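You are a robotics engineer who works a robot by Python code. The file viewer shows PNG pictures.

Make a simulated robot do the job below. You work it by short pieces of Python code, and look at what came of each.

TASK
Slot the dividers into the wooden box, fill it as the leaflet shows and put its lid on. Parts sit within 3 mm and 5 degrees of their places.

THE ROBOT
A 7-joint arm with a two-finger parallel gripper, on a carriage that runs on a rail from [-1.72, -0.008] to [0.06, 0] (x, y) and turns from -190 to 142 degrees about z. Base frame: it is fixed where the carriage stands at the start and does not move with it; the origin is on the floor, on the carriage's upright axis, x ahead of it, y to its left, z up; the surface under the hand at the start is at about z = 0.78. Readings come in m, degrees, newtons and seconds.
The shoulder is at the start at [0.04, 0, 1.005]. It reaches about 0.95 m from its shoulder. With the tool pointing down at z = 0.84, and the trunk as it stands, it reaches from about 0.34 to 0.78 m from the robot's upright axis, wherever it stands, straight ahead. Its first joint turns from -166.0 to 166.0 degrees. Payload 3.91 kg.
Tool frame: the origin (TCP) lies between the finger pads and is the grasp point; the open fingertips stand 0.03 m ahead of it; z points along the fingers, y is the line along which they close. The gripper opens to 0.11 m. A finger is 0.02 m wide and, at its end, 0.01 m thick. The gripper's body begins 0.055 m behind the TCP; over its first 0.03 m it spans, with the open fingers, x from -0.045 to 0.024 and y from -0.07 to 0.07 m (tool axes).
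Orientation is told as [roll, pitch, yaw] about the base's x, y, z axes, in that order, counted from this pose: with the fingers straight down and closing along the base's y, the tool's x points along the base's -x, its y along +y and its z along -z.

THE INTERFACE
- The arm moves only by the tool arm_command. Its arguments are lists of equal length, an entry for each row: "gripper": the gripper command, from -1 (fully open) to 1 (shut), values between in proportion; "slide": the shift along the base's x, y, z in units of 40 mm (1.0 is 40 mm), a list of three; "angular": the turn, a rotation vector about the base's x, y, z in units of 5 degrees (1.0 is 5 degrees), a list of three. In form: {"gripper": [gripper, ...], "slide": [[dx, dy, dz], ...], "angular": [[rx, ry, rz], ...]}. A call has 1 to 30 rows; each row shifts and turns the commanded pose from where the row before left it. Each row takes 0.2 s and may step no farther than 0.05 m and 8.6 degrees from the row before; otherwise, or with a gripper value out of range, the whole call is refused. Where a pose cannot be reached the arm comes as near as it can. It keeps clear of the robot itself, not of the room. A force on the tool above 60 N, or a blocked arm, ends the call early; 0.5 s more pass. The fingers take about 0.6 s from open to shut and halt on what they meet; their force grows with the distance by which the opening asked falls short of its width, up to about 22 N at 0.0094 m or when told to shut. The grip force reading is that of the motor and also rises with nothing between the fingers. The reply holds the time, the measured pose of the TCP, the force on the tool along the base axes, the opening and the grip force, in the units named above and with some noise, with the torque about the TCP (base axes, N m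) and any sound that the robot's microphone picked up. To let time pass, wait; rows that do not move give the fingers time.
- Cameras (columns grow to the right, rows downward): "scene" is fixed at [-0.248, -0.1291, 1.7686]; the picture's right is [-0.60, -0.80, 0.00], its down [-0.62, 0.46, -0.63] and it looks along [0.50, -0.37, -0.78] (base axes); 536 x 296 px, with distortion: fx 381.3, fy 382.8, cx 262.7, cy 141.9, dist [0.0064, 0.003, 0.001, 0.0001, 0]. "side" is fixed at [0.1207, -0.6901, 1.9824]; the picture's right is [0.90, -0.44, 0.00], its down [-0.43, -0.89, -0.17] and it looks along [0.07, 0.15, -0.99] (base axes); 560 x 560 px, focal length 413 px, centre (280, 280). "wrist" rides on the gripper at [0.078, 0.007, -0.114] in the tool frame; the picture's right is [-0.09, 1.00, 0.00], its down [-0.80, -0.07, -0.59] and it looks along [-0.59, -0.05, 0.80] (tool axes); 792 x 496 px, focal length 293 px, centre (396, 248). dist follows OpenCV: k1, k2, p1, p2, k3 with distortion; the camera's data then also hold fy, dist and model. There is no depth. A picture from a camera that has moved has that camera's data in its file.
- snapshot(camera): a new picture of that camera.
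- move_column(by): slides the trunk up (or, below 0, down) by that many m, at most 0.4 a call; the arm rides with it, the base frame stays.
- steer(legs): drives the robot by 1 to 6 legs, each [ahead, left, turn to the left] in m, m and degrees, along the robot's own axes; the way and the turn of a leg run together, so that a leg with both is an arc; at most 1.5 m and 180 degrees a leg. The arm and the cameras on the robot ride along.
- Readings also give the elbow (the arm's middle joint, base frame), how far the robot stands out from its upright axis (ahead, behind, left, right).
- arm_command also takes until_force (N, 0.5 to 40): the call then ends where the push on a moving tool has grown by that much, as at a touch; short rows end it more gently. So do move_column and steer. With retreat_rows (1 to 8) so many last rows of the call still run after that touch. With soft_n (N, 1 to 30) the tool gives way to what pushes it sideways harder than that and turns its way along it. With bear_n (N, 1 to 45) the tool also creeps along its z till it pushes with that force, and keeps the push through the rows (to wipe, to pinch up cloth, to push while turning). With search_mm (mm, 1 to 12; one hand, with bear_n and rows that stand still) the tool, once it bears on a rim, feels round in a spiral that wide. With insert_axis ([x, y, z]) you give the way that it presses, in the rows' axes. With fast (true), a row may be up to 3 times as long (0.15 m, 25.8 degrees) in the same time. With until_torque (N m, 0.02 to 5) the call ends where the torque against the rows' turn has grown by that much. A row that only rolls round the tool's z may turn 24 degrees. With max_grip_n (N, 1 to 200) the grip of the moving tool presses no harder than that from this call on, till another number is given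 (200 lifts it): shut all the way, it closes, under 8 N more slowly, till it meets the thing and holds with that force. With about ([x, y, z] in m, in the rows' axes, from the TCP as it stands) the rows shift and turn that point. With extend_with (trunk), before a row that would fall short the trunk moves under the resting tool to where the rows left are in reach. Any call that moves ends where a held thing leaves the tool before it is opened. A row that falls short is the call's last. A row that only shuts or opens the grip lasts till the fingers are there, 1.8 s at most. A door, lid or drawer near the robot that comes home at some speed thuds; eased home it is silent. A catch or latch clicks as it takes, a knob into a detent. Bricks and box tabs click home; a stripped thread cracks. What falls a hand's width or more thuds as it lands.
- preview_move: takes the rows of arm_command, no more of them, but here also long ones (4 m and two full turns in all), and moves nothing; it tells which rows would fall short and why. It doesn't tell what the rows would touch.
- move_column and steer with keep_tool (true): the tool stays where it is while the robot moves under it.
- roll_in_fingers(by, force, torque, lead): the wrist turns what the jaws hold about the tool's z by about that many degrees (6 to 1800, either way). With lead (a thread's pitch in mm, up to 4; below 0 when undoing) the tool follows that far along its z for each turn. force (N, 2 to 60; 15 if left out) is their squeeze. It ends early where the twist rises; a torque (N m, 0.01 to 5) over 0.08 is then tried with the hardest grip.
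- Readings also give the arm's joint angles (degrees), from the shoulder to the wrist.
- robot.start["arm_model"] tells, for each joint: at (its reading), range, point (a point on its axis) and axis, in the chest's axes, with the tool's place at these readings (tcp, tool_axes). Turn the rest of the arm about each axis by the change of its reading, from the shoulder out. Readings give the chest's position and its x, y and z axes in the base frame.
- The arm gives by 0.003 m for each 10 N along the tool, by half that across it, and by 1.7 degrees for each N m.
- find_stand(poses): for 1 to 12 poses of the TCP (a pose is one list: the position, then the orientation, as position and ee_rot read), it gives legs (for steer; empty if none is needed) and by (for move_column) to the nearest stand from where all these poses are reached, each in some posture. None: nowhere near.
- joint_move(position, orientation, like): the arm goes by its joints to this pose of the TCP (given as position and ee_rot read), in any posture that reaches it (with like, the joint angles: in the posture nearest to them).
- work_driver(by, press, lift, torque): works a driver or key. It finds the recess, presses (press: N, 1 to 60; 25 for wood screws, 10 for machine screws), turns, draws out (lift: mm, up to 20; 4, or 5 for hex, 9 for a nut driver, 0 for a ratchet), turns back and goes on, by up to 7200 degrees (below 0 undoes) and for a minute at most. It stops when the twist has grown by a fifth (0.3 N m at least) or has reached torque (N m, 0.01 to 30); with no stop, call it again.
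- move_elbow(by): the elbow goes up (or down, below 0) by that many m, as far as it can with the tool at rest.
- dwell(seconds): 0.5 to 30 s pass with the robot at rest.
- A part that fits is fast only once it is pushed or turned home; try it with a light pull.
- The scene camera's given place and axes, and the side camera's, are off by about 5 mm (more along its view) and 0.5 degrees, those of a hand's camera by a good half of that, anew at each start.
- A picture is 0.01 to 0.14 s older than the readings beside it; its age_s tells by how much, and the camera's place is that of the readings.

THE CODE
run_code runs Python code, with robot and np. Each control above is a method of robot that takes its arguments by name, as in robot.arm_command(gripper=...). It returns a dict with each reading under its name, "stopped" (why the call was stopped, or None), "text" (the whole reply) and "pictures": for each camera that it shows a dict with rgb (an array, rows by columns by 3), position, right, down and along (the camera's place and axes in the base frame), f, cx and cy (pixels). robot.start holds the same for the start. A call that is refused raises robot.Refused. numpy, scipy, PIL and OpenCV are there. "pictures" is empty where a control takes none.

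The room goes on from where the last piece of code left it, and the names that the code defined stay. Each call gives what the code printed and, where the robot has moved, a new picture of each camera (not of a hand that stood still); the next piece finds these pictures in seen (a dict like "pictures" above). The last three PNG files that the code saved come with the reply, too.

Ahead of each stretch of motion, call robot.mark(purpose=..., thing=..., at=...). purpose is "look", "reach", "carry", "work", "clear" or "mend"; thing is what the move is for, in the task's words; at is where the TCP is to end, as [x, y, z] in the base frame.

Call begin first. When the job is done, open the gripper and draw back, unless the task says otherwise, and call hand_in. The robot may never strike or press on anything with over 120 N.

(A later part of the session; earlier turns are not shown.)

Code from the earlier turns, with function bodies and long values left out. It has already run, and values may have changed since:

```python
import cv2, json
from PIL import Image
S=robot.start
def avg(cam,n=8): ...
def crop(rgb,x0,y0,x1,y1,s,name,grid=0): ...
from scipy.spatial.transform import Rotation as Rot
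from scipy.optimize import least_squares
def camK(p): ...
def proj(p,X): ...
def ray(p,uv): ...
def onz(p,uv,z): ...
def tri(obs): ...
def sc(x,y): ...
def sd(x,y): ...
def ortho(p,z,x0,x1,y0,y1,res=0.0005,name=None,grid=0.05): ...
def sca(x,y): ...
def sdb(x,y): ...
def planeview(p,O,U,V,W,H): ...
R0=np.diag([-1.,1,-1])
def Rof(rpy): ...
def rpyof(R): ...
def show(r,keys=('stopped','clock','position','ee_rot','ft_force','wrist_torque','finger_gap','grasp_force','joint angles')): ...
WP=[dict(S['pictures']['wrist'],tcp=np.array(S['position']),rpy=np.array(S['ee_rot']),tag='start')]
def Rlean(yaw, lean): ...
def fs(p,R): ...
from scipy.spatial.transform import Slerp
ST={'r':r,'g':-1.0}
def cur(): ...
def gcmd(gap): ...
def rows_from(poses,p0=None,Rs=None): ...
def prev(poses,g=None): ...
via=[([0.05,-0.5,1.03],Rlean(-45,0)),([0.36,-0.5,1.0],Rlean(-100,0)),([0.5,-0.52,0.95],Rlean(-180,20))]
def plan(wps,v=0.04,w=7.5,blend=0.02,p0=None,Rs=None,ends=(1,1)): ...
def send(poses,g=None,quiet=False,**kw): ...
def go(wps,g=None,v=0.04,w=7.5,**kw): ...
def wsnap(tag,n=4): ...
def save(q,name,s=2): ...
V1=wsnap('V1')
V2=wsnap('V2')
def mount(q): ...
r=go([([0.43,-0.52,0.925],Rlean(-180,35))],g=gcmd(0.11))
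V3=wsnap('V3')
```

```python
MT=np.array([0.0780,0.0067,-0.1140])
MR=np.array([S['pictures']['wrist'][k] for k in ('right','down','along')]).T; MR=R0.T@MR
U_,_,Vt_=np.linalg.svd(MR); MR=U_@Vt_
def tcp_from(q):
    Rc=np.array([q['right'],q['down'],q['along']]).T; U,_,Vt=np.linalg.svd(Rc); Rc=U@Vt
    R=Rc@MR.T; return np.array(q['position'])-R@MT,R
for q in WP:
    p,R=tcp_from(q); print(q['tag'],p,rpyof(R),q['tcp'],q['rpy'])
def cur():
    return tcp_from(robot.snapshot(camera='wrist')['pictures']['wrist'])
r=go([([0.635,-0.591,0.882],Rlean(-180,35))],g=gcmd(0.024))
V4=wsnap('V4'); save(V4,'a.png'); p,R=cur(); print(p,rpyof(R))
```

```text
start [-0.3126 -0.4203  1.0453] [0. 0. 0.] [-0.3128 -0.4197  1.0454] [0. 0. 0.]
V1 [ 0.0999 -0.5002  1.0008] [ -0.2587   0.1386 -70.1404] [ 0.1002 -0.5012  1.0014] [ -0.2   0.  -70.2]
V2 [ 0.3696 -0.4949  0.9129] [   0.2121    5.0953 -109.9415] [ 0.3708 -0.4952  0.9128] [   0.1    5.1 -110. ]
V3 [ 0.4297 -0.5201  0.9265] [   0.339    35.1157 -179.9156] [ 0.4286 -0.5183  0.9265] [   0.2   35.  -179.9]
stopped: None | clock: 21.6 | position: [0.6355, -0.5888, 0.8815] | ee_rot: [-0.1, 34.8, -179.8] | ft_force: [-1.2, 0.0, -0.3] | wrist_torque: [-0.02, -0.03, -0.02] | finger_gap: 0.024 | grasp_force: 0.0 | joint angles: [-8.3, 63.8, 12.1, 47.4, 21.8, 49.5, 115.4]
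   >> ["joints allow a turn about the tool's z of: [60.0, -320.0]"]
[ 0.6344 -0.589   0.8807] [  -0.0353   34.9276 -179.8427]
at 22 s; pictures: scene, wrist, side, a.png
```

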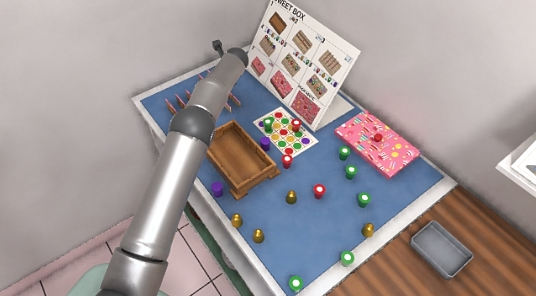

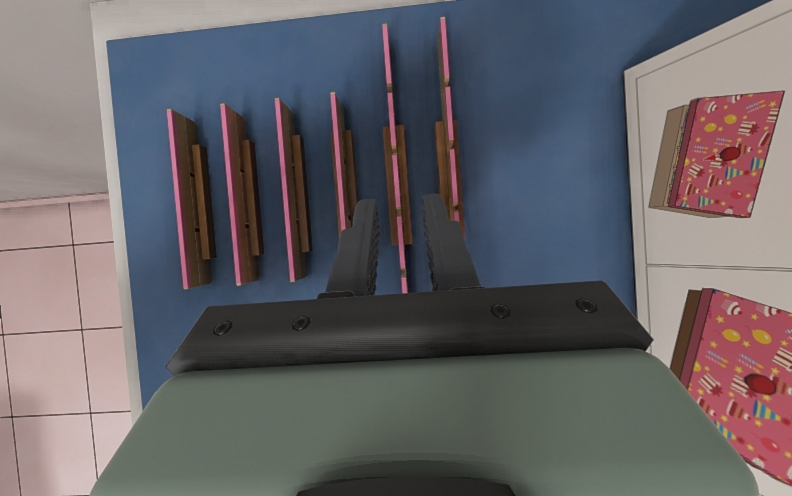

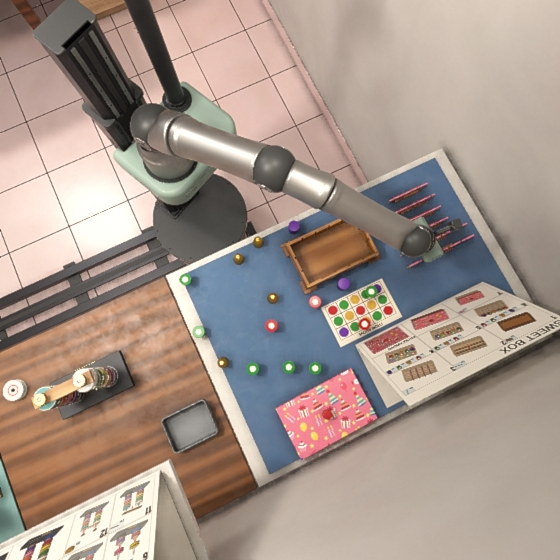

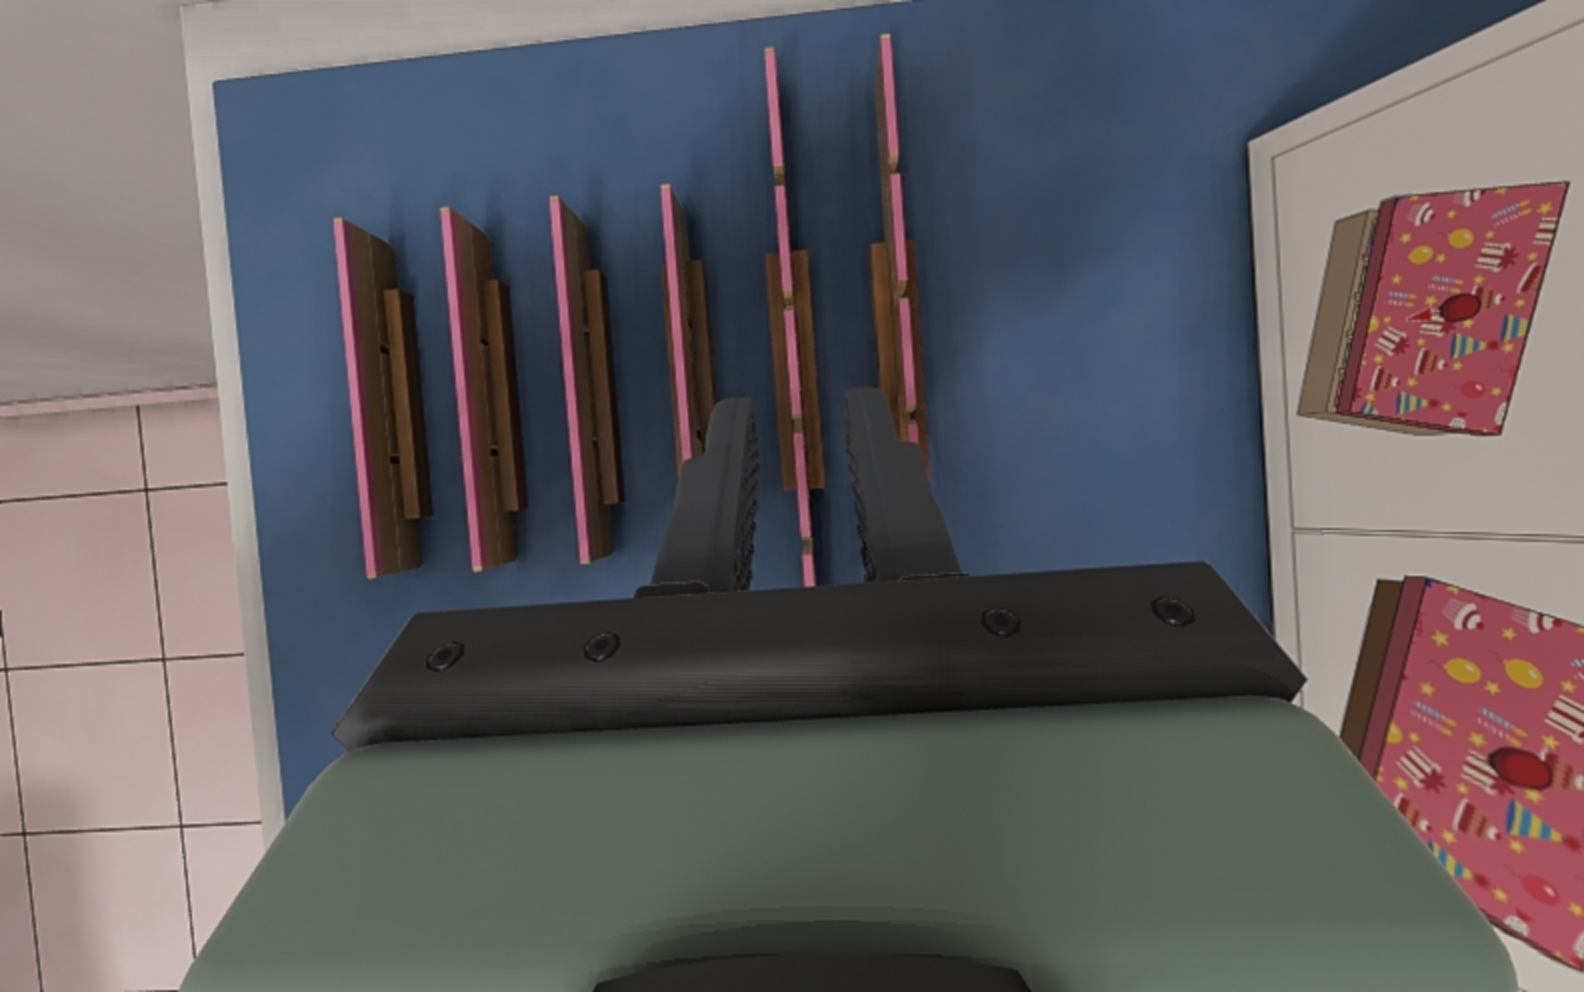

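```python
crop(V2['rgb'],460,0,620,220,6,'a.png',10)
crop(V2['rgb'],205,0,440,160,6,'b.png',10)
crop(V3['rgb'],260,135,470,305,7,'c.png',10)
```

```text
at 22 s; pictures: a.png, b.png, c.png
```

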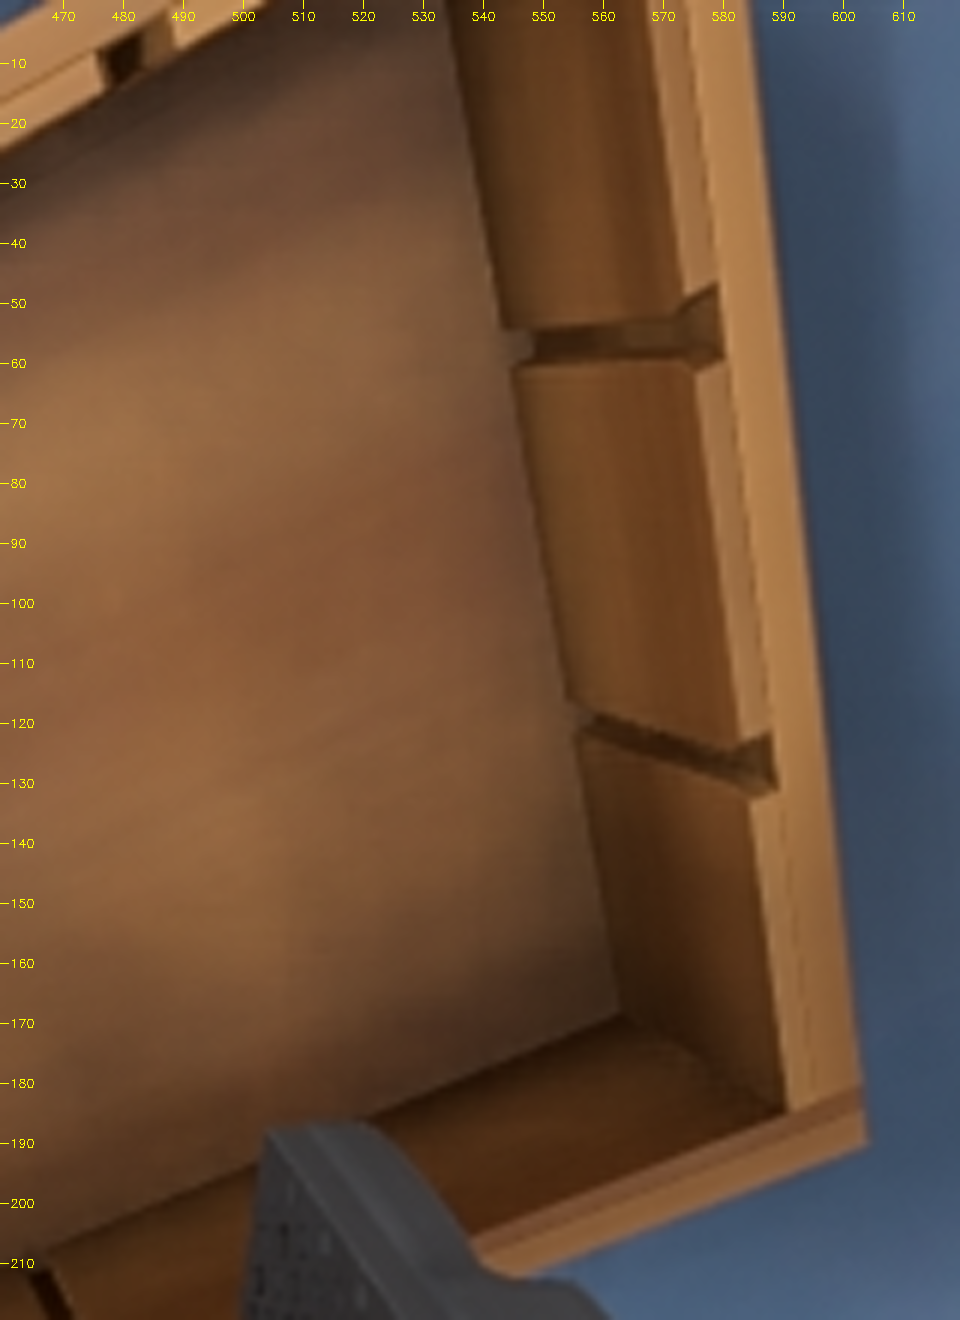

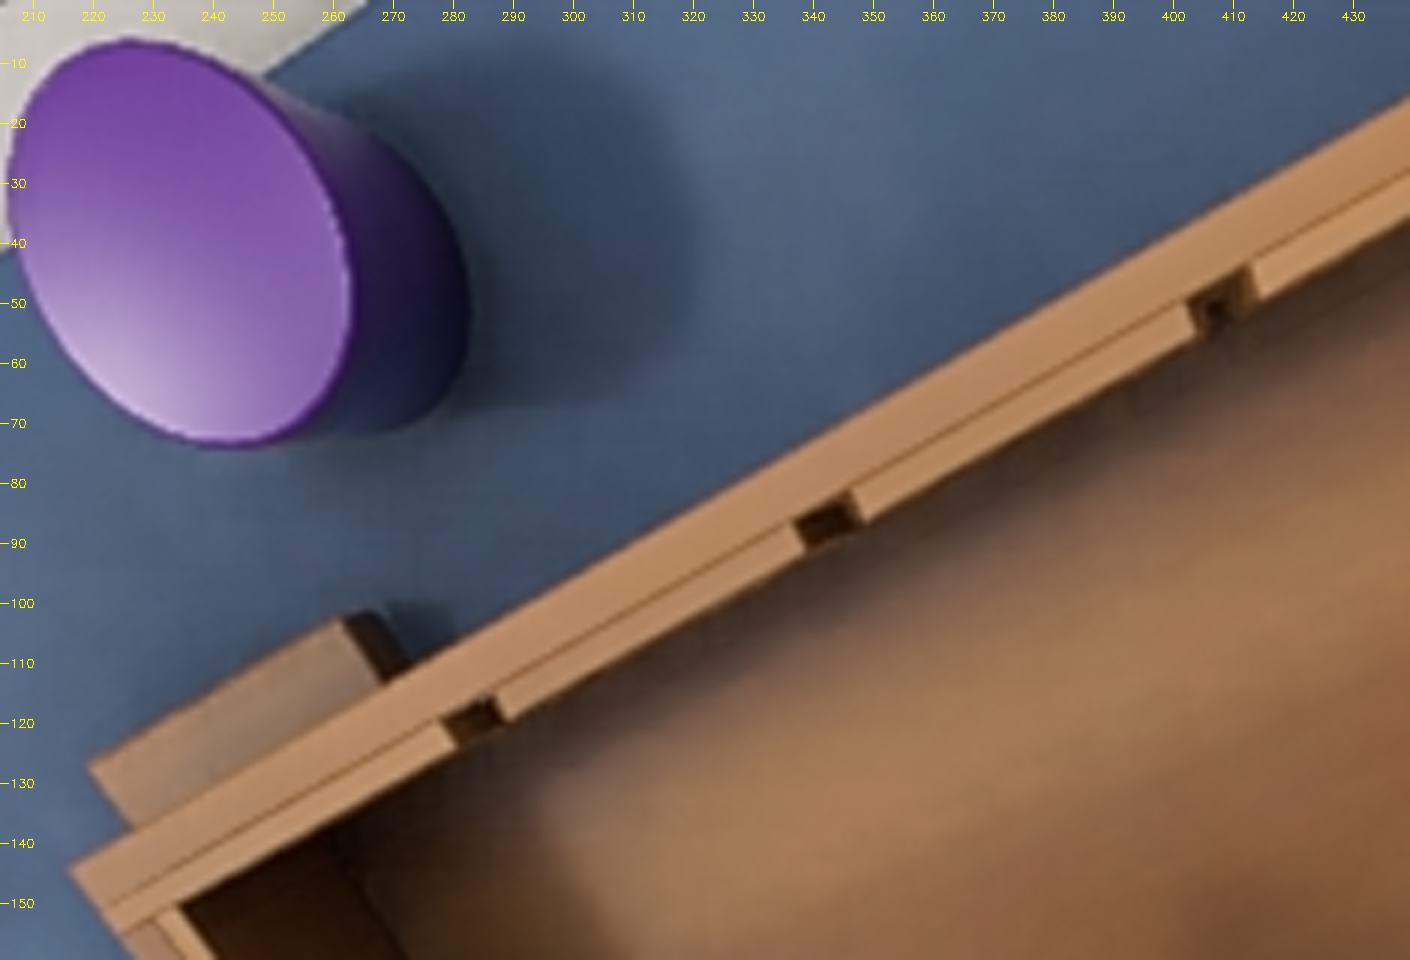

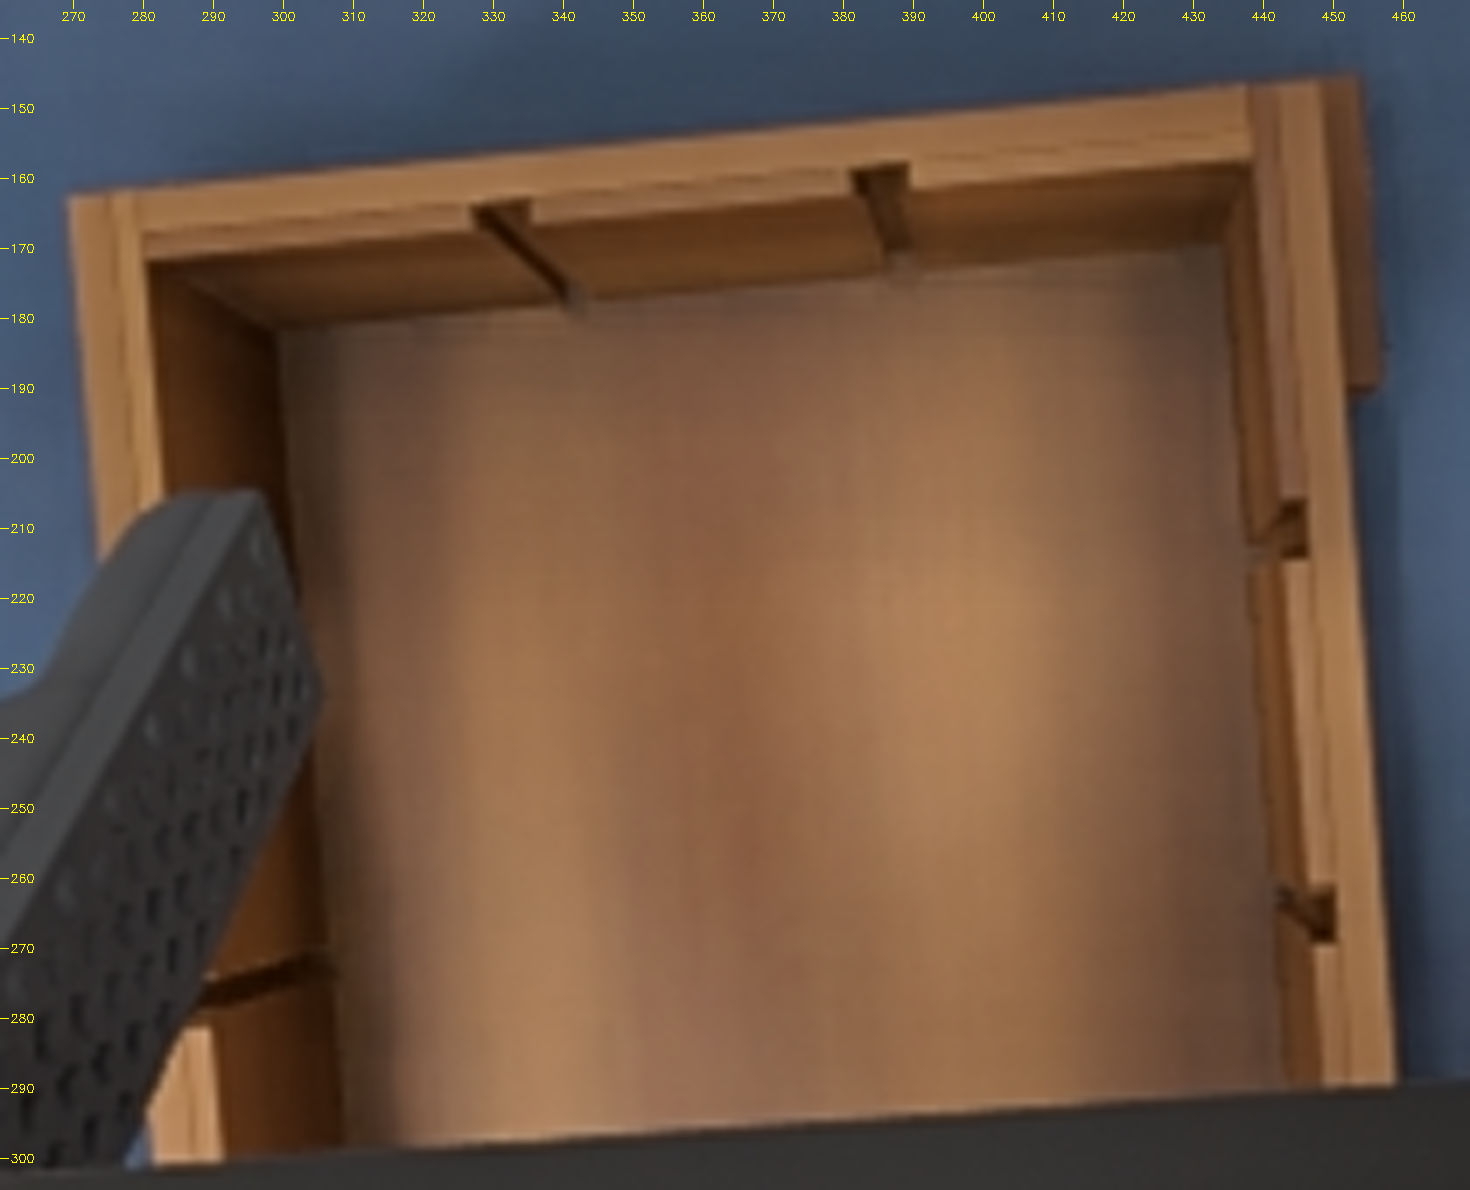

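```python
crop(V1['rgb'],520,60,792,280,6,'a.png',10)
crop(V2['rgb'],250,170,500,305,6,'b.png',10)
crop(V2['rgb'],650,0,792,235,6,'c.png',10)
```

```text
at 22 s; pictures: a.png, b.png, c.png
```

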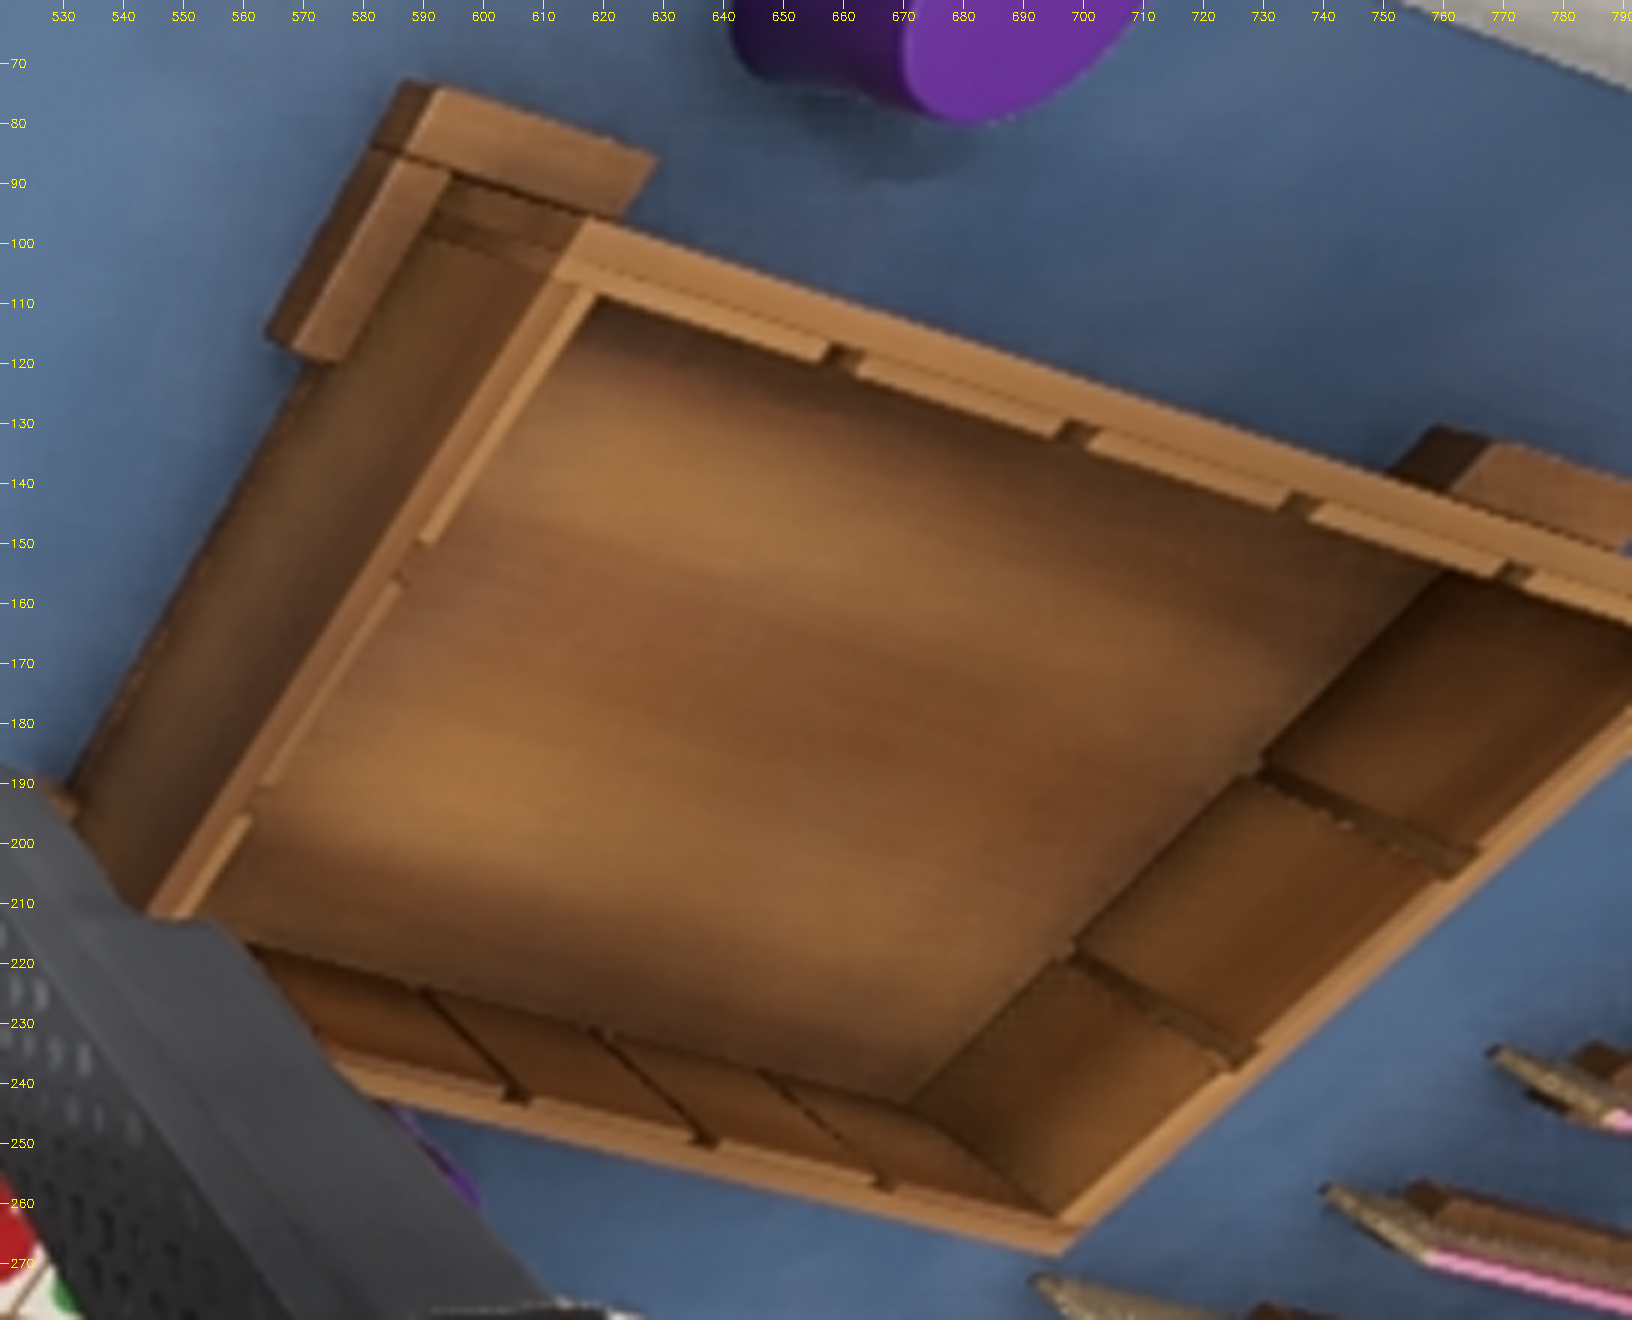

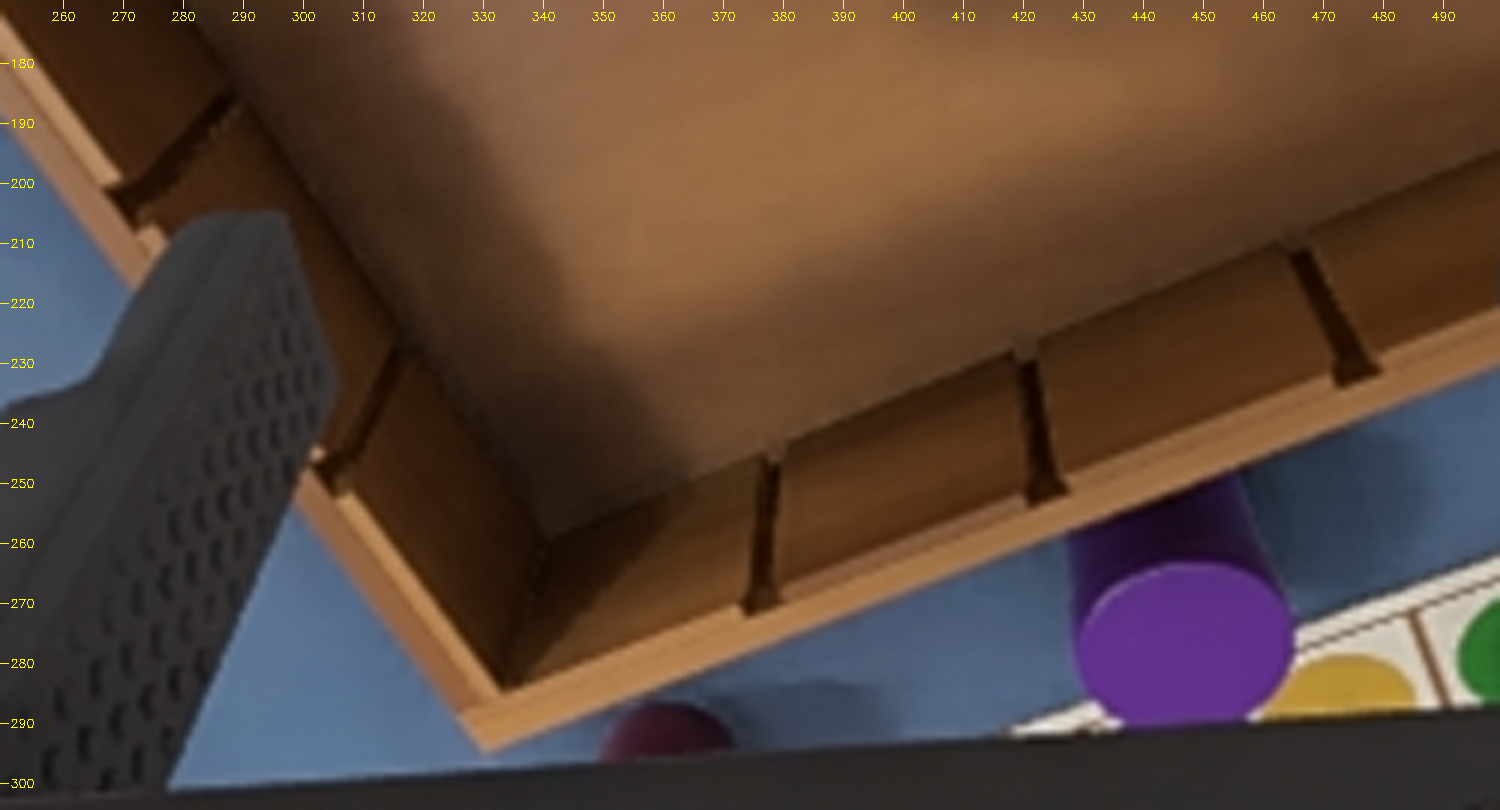

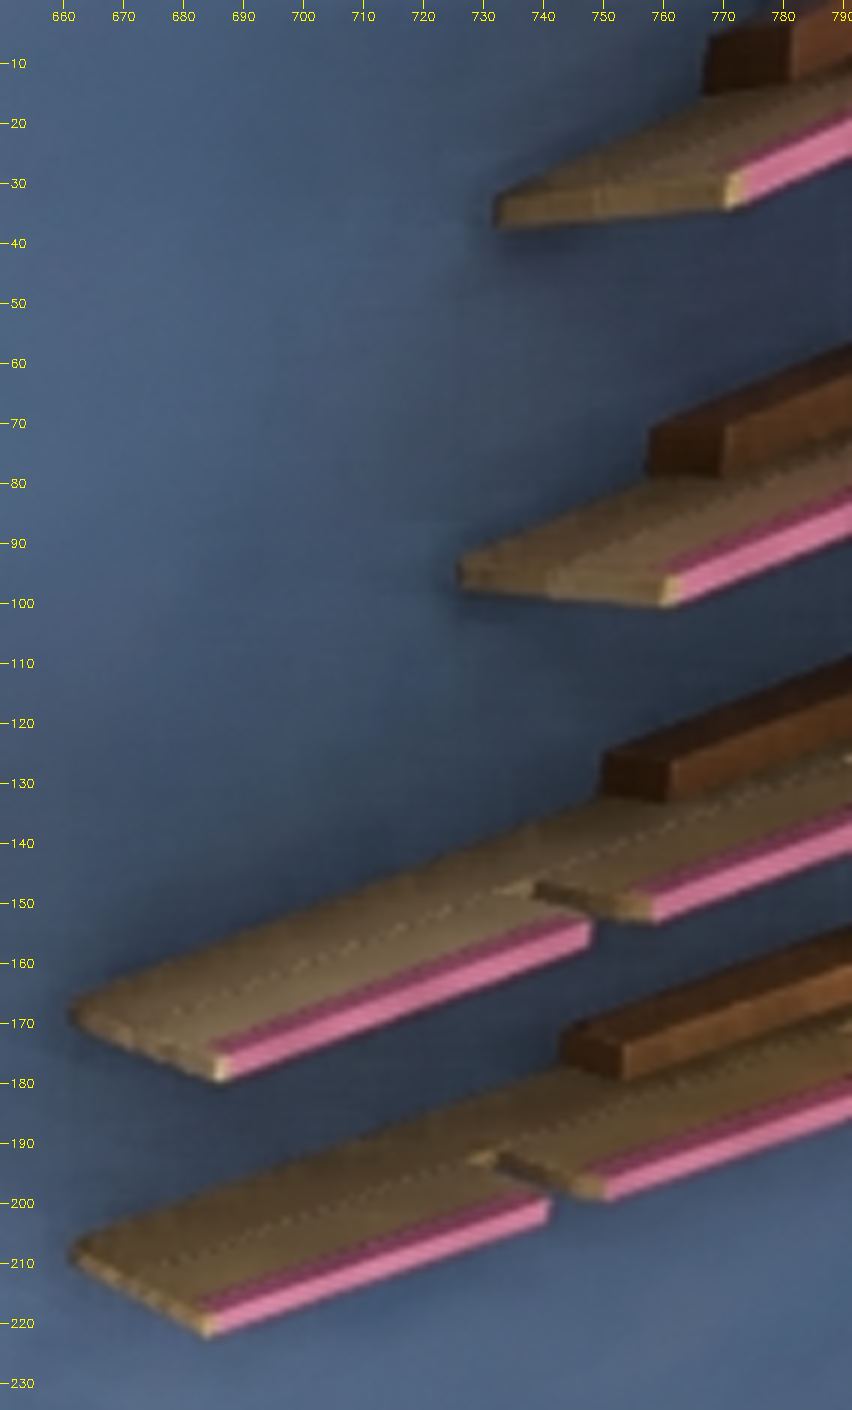

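```python
crop(V3['rgb'],265,0,535,95,6,'a.png',10)
crop(V4['rgb'],320,10,490,300,5,'b.png',10)
crop(V4['rgb'],155,85,330,300,6,'c.png',10)
```

```text
at 22 s; pictures: a.png, b.png, c.png
```

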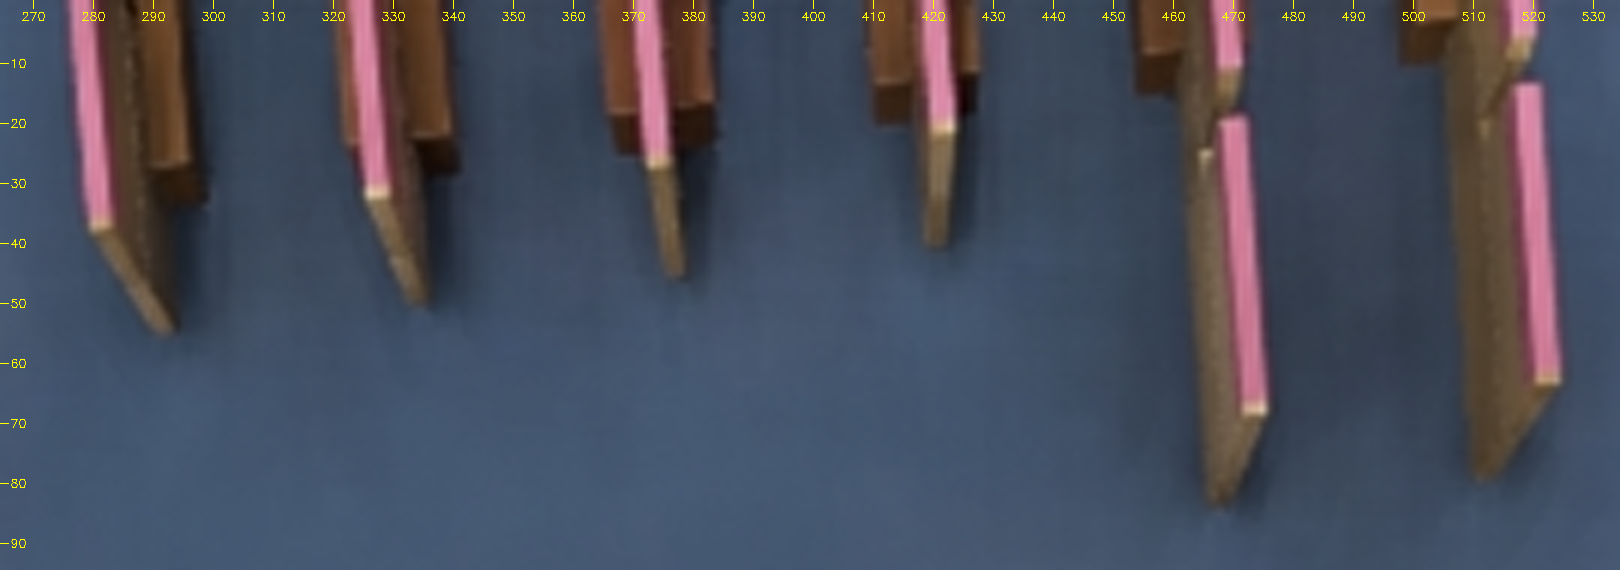

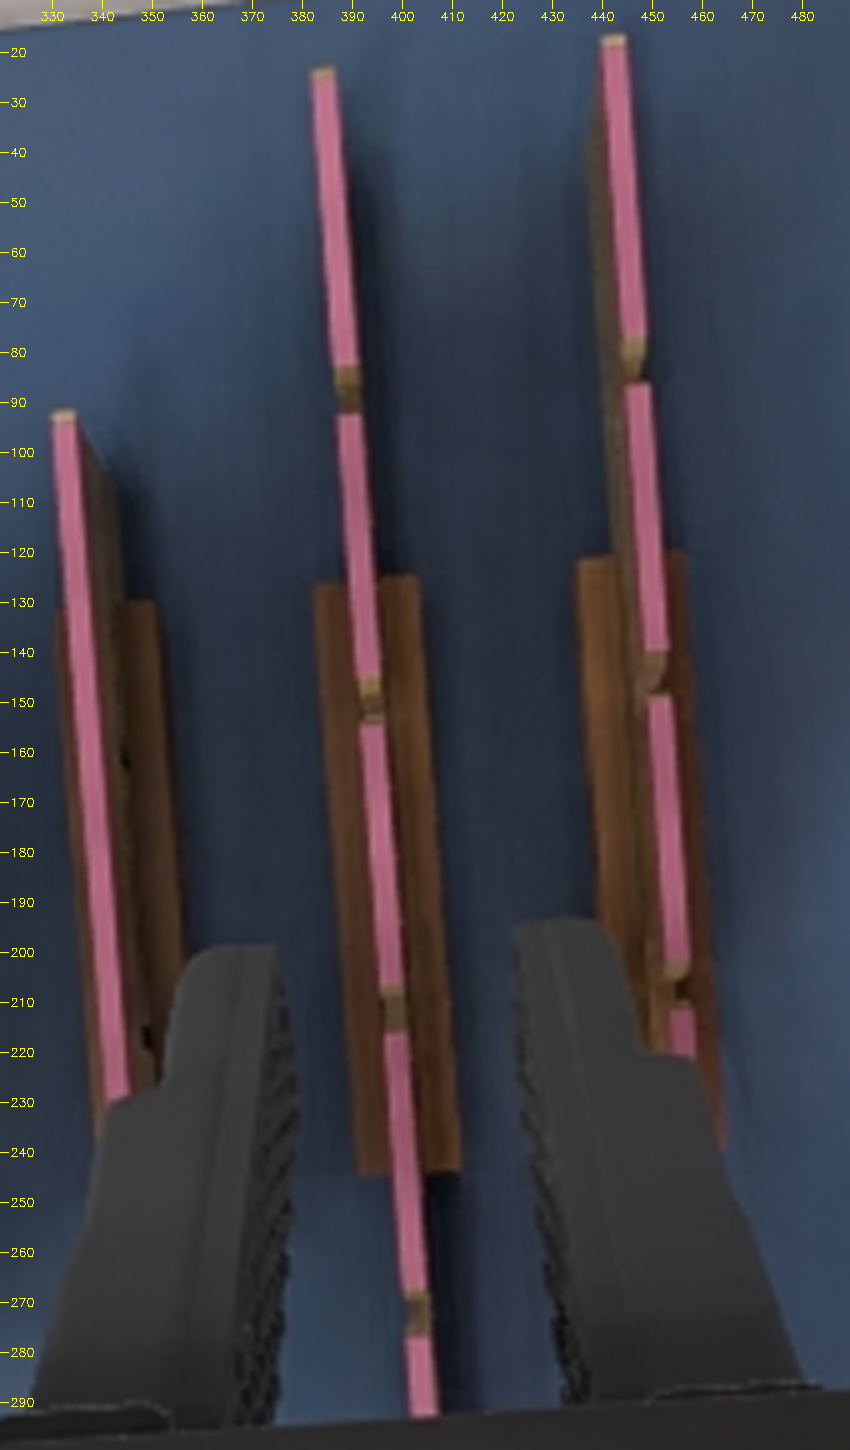

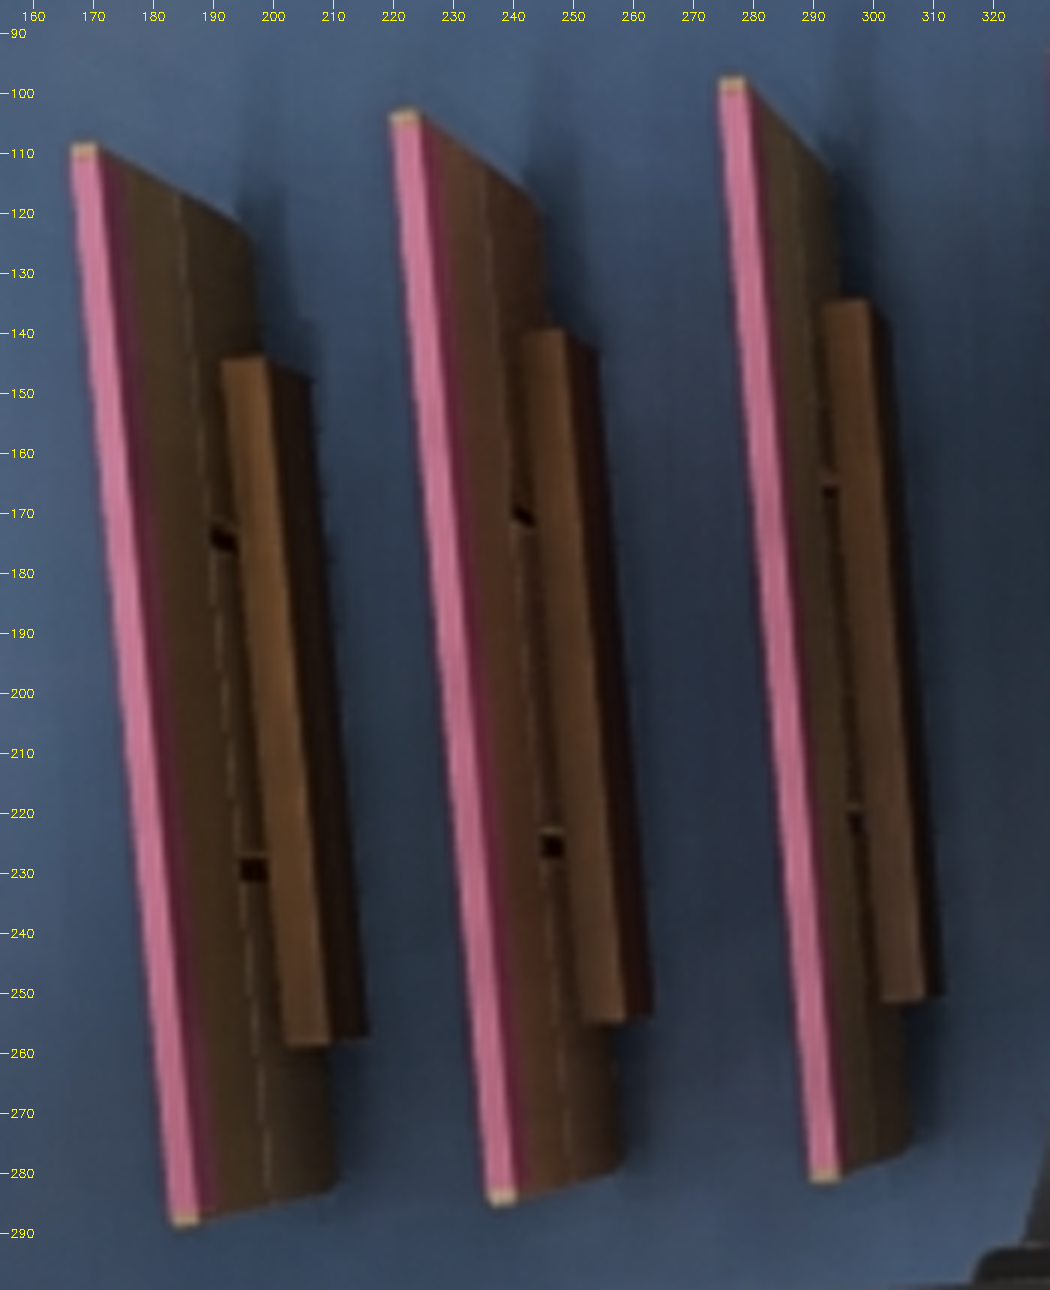

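```python
def C(x0,y0,s): return lambda X,Y:(x0+X/s-.5,y0+Y/s-.5)
PAR=dict(bx=(0.383,.05),by=(-0.491,.05),byaw=(0,.05),zt=(0.83,.02),L=(0.228,.02),W=(0.142,.02),t=(0.009,.005),px=(0.043,.005),py=(0.043,.005),m=(0.0066,.003),d=(0.003,.002),zf=(0.79,.02),
 dzt=(0.814,.02),dzb=(0.787,.02),LL=(0.217,.02),LS=(0.131,.02),sm=(0.0064,.003),ch=(0.001,.003),fx=(0.009,.002),fz=(0.03,.001),fx2=(-0.009,.002),fy=(0,0.0005))
for k,y in zip(('S1','S2','S3','S4','L1','L2'),(-.43,-.47,-.51,-.55,-.59,-.63)):
    PAR[k+'x']=(0.671,.02); PAR[k+'y']=(y,.02); PAR[k+'a']=(0,.01)
def boxpt(P,u,v,z):
    c,s=np.cos(P['byaw']),np.sin(P['byaw']); return np.array([P['bx']+c*u-s*v,P['by']+s*u+c*v,z])
def oc(sx,sy): return lambda P: boxpt(P,sx*P['L']/2,sy*P['W']/2,P['zt'])
def ic(sx,sy,z='zt'): return lambda P: boxpt(P,sx*(P['L']/2-P['t']),sy*(P['W']/2-P['t']),P[z])
def gx(sx,j,side,back): return lambda P: boxpt(P,sx*(P['L']/2-P['t']+back*P['d']),j*P['py']/2+side*P['m']/2,P['zt'])
def gy(sy,i,side,back): return lambda P: boxpt(P,(i-2.5)*P['px']+side*P['m']/2,sy*(P['W']/2-P['t']+back*P['d']),P['zt'])
def dpt(P,k,u,z): return np.array([P[k+'x']+u*np.cos(P[k+'a']),P[k+'y']+u*np.sin(P[k+'a']),z])
def de(k,s): return lambda P: dpt(P,k,s*P['LL' if k[0]=='L' else 'LS']/2,P['dzt'])
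def db(k,s): return lambda P: dpt(P,k,s*(P['LL' if k[0]=='L' else 'LS']/2-P['ch']),P['dzb'])
def ds(k,i,side): return lambda P: dpt(P,k,(i-2.5)*P['px']+side*P['sm']/2,P['dzt'])
OBS=[]
def add(v,c,lst,sg=0.4):
    for f,xy in lst: OBS.append((v,f,np.array(c(*xy)),sg))
add('V2',C(460,0,6),[(oc(1,-1),(868,1146)),(ic(1,-1),(787,1112)),(ic(1,-1,'zf'),(623,1013)),(gx(1,1,1,0),(685,296)),(gx(1,1,-1,0),(696,370)),(gx(1,1,1,1),(717,283)),(gx(1,1,-1,1),(724,358)),
 (gx(1,-1,1,0),(740,743)),(gx(1,-1,-1,0),(749,801)),(gx(1,-1,1,1),(771,730)),(gx(1,-1,-1,1),(778,790)),(gy(1,4,-1,0),(106,91)),(gy(1,4,1,0),(178,52))])
add('V2',C(205,0,6),[(oc(-1,1),(68,869)),(ic(-1,1),(181,907)),(gy(1,1,-1,0),(459,746)),(gy(1,1,1,0),(508,722)),(gy(1,1,-1,1),(441,722)),(gy(1,1,1,1),(495,694)),
 (gy(1,2,-1,0),(806,551)),(gy(1,2,1,0),(864,522)),(gy(1,2,-1,1),(792,522)),(gy(1,2,1,1),(850,488)),(gy(1,3,-1,0),(1196,337)),(gy(1,3,1,0),(1260,301)),(gy(1,3,-1,1),(1185,300)),(gy(1,3,1,1),(1251,261))])
add('V2',C(250,170,6),[(oc(-1,-1),(486,753)),(ic(-1,-1),(505,690)),(ic(-1,-1,'zf'),(548,538)),(gy(-1,1,-1,1),(744,617)),(gy(-1,1,1,1),(783,603)),(gy(-1,2,-1,1),(1028,508)),(gy(-1,2,1,1),(1070,492)),(gy(-1,3,-1,1),(1336,389)),(gy(-1,3,1,1),(1383,371)),
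 (gx(-1,1,1,1),(102,190)),(gx(-1,1,-1,1),(132,231)),(gx(-1,-1,-1,1),(333,497))])
add('V3',C(260,135,7),[(oc(1,1),(67,196)),(oc(1,-1),(1320,80)),(ic(1,1),(146,263)),(ic(1,-1),(1253,158)),(ic(1,1,'zf'),(277,329)),(ic(1,-1,'zf'),(1222,243)),(gx(1,1,1,1),(470,205)),(gx(1,1,-1,1),(529,199)),(gx(1,-1,1,1),(849,169)),(gx(1,-1,-1,1),(908,163)),(gx(1,-1,-1,0),(910,190)),
 (gy(-1,4,1,1),(1305,498)),(gy(-1,4,-1,1),(1309,558)),(gy(-1,3,1,1),(1334,884)),(gy(-1,3,-1,1),(1338,942))])
add('V1',C(520,60,6),[(oc(-1,1),(589,216)),(ic(-1,1),(598,294)),(oc(1,-1),(1060,1256)),(ic(1,-1),(1057,1217)),(ic(1,-1,'zf'),(903,1105)),(gy(1,1,-1,0),(820,364)),(gy(1,1,1,0),(853,374)),(gy(1,2,-1,0),(1054,438)),(gy(1,2,1,0),(1085,448)),(gy(1,3,-1,0),(1277,508)),(gy(1,3,1,0),(1307,517)),(gy(1,4,-1,0),(1494,577)),(gy(1,4,1,0),(1520,586)),
 (gx(1,1,1,1),(1481,853)),(gx(1,1,-1,1),(1451,879)),(gx(1,-1,1,1),(1263,1049)),(gx(1,-1,-1,1),(1236,1073)),(gx(-1,1,1,0),(432,546)),(gx(-1,1,-1,0),(400,590)),(gx(-1,-1,1,0),(271,787)),(gx(-1,-1,-1,0),(250,820))],0.5)
add('V3',C(265,0,6),[(de('S1',-1),(101,229)),(de('S2',-1),(378,196)),(de('S3',-1),(659,165)),(de('S4',-1),(943,132)),(de('L1',-1),(1255,413)),(de('L2',-1),(1548,384)),(ds('L1',1,-1),(1233,117)),(ds('L1',1,1),(1230,68)),(ds('L2',1,-1),(1527,85)),(ds('L2',1,1),(1522,38)),
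 (db('S1',-1),(165,334)),(db('S2',-1),(420,306)),(db('S3',-1),(676,278)),(db('S4',-1),(937,248)),(db('L1',-1),(1219,506)),(db('L2',-1),(1483,481))])
add('V4',C(320,10,5),[(de('L1',1),(323,68)),(de('L2',1),(613,35)),(de('S4',1),(64,411)),(ds('L1',4,1),(346,367)),(ds('L1',4,-1),(349,414)),(ds('L1',3,1),(369,678)),(ds('L1',3,-1),(372,725)),(ds('L1',2,1),(392,986)),(ds('L1',2,-1),(396,1033)),(ds('L1',1,1),(416,1291)),(ds('L1',1,-1),(419,1337)),
 (ds('L2',4,1),(633,338)),(ds('L2',4,-1),(638,383)),(ds('L2',3,1),(656,651)),(ds('L2',3,-1),(660,697)),(ds('L2',2,1),(677,963)),(ds('L2',2,-1),(682,1010))])
add('V4',C(155,85,6),[(de('S1',1),(84,143)),(de('S2',1),(404,110)),(de('S3',1),(732,77)),(de('S1',-1),(186,1226)),(de('S2',-1),(503,1205)),(de('S3',-1),(824,1182))])
add('V2',C(650,0,6),[(de('S3',-1),(727,193)),(de('S4',-1),(663,592)),(de('L1',-1),(217,1070)),(de('L2',-1),(207,1326)),(db('S3',-1),(495,212)),(db('S4',-1),(458,572)),(db('L1',-1),(68,1015)),(db('L2',-1),(69,1252)),(ds('L1',1,-1),(590,935)),(ds('L1',1,1),(655,908)),(ds('L2',1,-1),(548,1210)),(ds('L2',1,1),(607,1187))],0.6)
def fg(s,gap,k='fx'): return lambda P: np.array([P[k],s*(gap/2+P['fy']),P['fz']])
add('T',C(320,10,5),[(fg(-1,.024),(275,944)),(fg(1,.024),(514,927))],0.5)
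add('T',C(250,170,6),[(fg(-1,.11),(283,211)),(fg(-1,.11,'fx2'),(338,385))],0.6)
add('T',C(460,0,6),[(fg(1,.11),(265,1130))],0.6)
VIEWS={q['tag']:q for q in WP}
def mkcam(p,R,dm):
    Rc=R@MR@Rot.from_rotvec(dm[3:6]).as_matrix()
    return dict(position=p+R@(MT+dm[:3]),right=Rc[:,0],down=Rc[:,1],along=Rc[:,2],f=293.3,cx=395.5,cy=247.5)
def bundle(sp=0.0005,sr=0.1,verbose=True):
    names=list(PAR); vs=sorted({o[0] for o in OBS}-{'T'}); n=len(names)
    x0=np.r_[[PAR[k][0] for k in names],np.zeros(6+6*len(vs))]
    sg=np.r_[[PAR[k][1] for k in names],[.003]*3,[np.radians(.35)]*3,([sp]*3+[np.radians(sr)]*3)*len(vs)]
    base={v:tcp_from(VIEWS[v]) for v in vs}
    def unpack(y):
        x=x0+y*sg; P=dict(zip(names,x[:n])); dm=x[n:n+6]; cams={'T':mkcam(np.zeros(3),np.eye(3),dm)}; dv={}
        for i,v in enumerate(vs):
            e=x[n+6+6*i:n+12+6*i]; dv[v]=e
            cams[v]=mkcam(base[v][0]+e[:3],Rot.from_rotvec(e[3:]).as_matrix()@base[v][1],dm)
        return P,dm,cams,dv
    def res(y):
        P,dm,cams,dv=unpack(y); out=[]
        for v in cams:
            ob=[o for o in OBS if o[0]==v]
            out.append(((proj(cams[v],np.array([o[1](P) for o in ob]))-np.array([o[2] for o in ob]))/np.array([o[3] for o in ob])[:,None]).ravel())
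        return np.r_[np.concatenate(out),y]
    s=least_squares(res,np.zeros(len(x0)),loss='soft_l1',f_scale=2)
    P,dm,cams,dv=unpack(s.x); sd_=np.sqrt(np.diag(np.linalg.inv(s.jac.T@s.jac)))*sg
    if verbose:
        print(' '.join('%s=%.4f(%.1f)'%(k,P[k],1000*sd_[i]) for i,k in enumerate(names)))
        print('mount',dm[:3]*1000,np.degrees(dm[3:]),'sd',sd_[n:n+3]*1000,np.degrees(sd_[n+3:n+6]))
        for v in vs: print(v,dv[v][:3]*1000,np.degrees(dv[v][3:]))
        e=np.array([proj(cams[o[0]],o[1](P))-o[2] for o in OBS]); print('rms',np.sqrt((e**2).mean()),[(i,OBS[i][0],e[i].round(1)) for i in np.where(abs(e).max(1)>1.0)[0]])
    return P,dm,cams
P,DM,CAMS=bundle()
```

```text
bx=0.3862(0.5) by=-0.4889(0.5) byaw=0.0050(1.8) zt=0.8340(1.2) L=0.2279(0.6) W=0.1419(0.4) t=0.0081(0.1) px=0.0430(0.1) py=0.0430(0.2) m=0.0065(0.1) d=0.0029(0.1) zf=0.7937(1.3) dzt=0.8137(1.2) dzb=0.7894(1.3) LL=0.2166(0.6) LS=0.1310(0.4) sm=0.0065(0.1) ch=0.0001(0.3) fx=0.0088(0.8) fz=0.0296(0.9) fx2=-0.0102(0.9) fy=0.0008(0.2) S1x=0.6758(1.0) S1y=-0.4277(0.7) S1a=0.0016(3.5) S2x=0.6760(1.0) S2y=-0.4676(0.6) S2a=0.0038(3.3) S3x=0.6761(1.0) S3y=-0.5076(0.6) S3a=0.0035(3.1) S4x=0.6764(0.9) S4y=-0.5476(0.6) S4a=0.0032(3.3) L1x=0.6765(0.9) L1y=-0.5875(0.5) L1a=0.0050(2.3) L2x=0.6767(0.9) L2y=-0.6273(0.6) L2a=0.0052(2.5)
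mount [ 2.7643 -2.2048  0.9394] [-0.0624  0.1185  0.0711] sd [0.8052 0.2678 0.9941] [0.0938 0.0773 0.097 ]
V1 [-0.1099 -0.3951 -0.4274] [-0.0722 -0.0195 -0.028 ]
V2 [0.2567 0.4645 0.6902] [0.1033 0.004  0.0696]
V3 [-0.0262  0.5863 -0.5011] [-0.007   0.0647  0.0036]
V4 [-0.1343 -0.6919  0.2769] [-0.0242 -0.0316 -0.0607]
rms 0.27536340397951853 [(np.int64(58), 'V1', array([ 1. , -0.3])), (np.int64(67), 'V1', array([ 1.1, -0.3]))]
at 22 s; pictures: none, as the robot has not moved
```

```python
def cal(q):
    c=mkcam(*tcp_from(q),DM); c['rgb']=q['rgb']; return c
for v in ('V1','V2','V3','V4'): CAMS[v]['rgb']=VIEWS[v]['rgb']
c4=C(155,85,6); c3=C(265,0,6)
print('holder top',tri([(CAMS['V4'],c4(330,1044)),(CAMS['V3'],c3(190,162))]))
print('holder bot',tri([(CAMS['V4'],c4(370,1036)),(CAMS['V3'],c3(207,203))]))
def pose_of_cam(c):
    Rc=np.array([c['right'],c['down'],c['along']]).T
    R=Rc@Rot.from_rotvec(DM[3:6]).as_matrix().T@MR.T
    return c['position']-R@(MT+DM[:3]),R
for v in ('V1','V2','V3','V4'):
    p,R=pose_of_cam(CAMS[v]); print(v,p,rpyof(R))
crop(V1['rgb'],200,90,560,310,4.5,'a.png',10)
crop(V2['rgb'],30,70,180,215,7,'b.png',10)
crop(V2['rgb'],50,325,130,385,10,'c.png',10)
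```

```text
holder top (array([ 0.631 , -0.4359,  0.7965]), [np.float64(5.960439727433746e-06), np.float64(5.960439727434609e-06)])
holder bot (array([ 0.6315, -0.435 ,  0.7871]), [np.float64(1.5546525963818092e-05), np.float64(1.5546525963749655e-05)])
V1 [ 0.0998 -0.5005  1.0004] [ -0.2649   0.0641 -70.1684]
V2 [ 0.3698 -0.4944  0.9136] [   0.173     5.191  -109.8754]
V3 [ 0.4297 -0.5195  0.9259] [   0.3474   35.051  -179.9071]
V4 [ 0.6343 -0.5897  0.881 ] [  -0.0057   34.9592 -179.8865]
at 22 s; pictures: a.png, b.png, c.png
```

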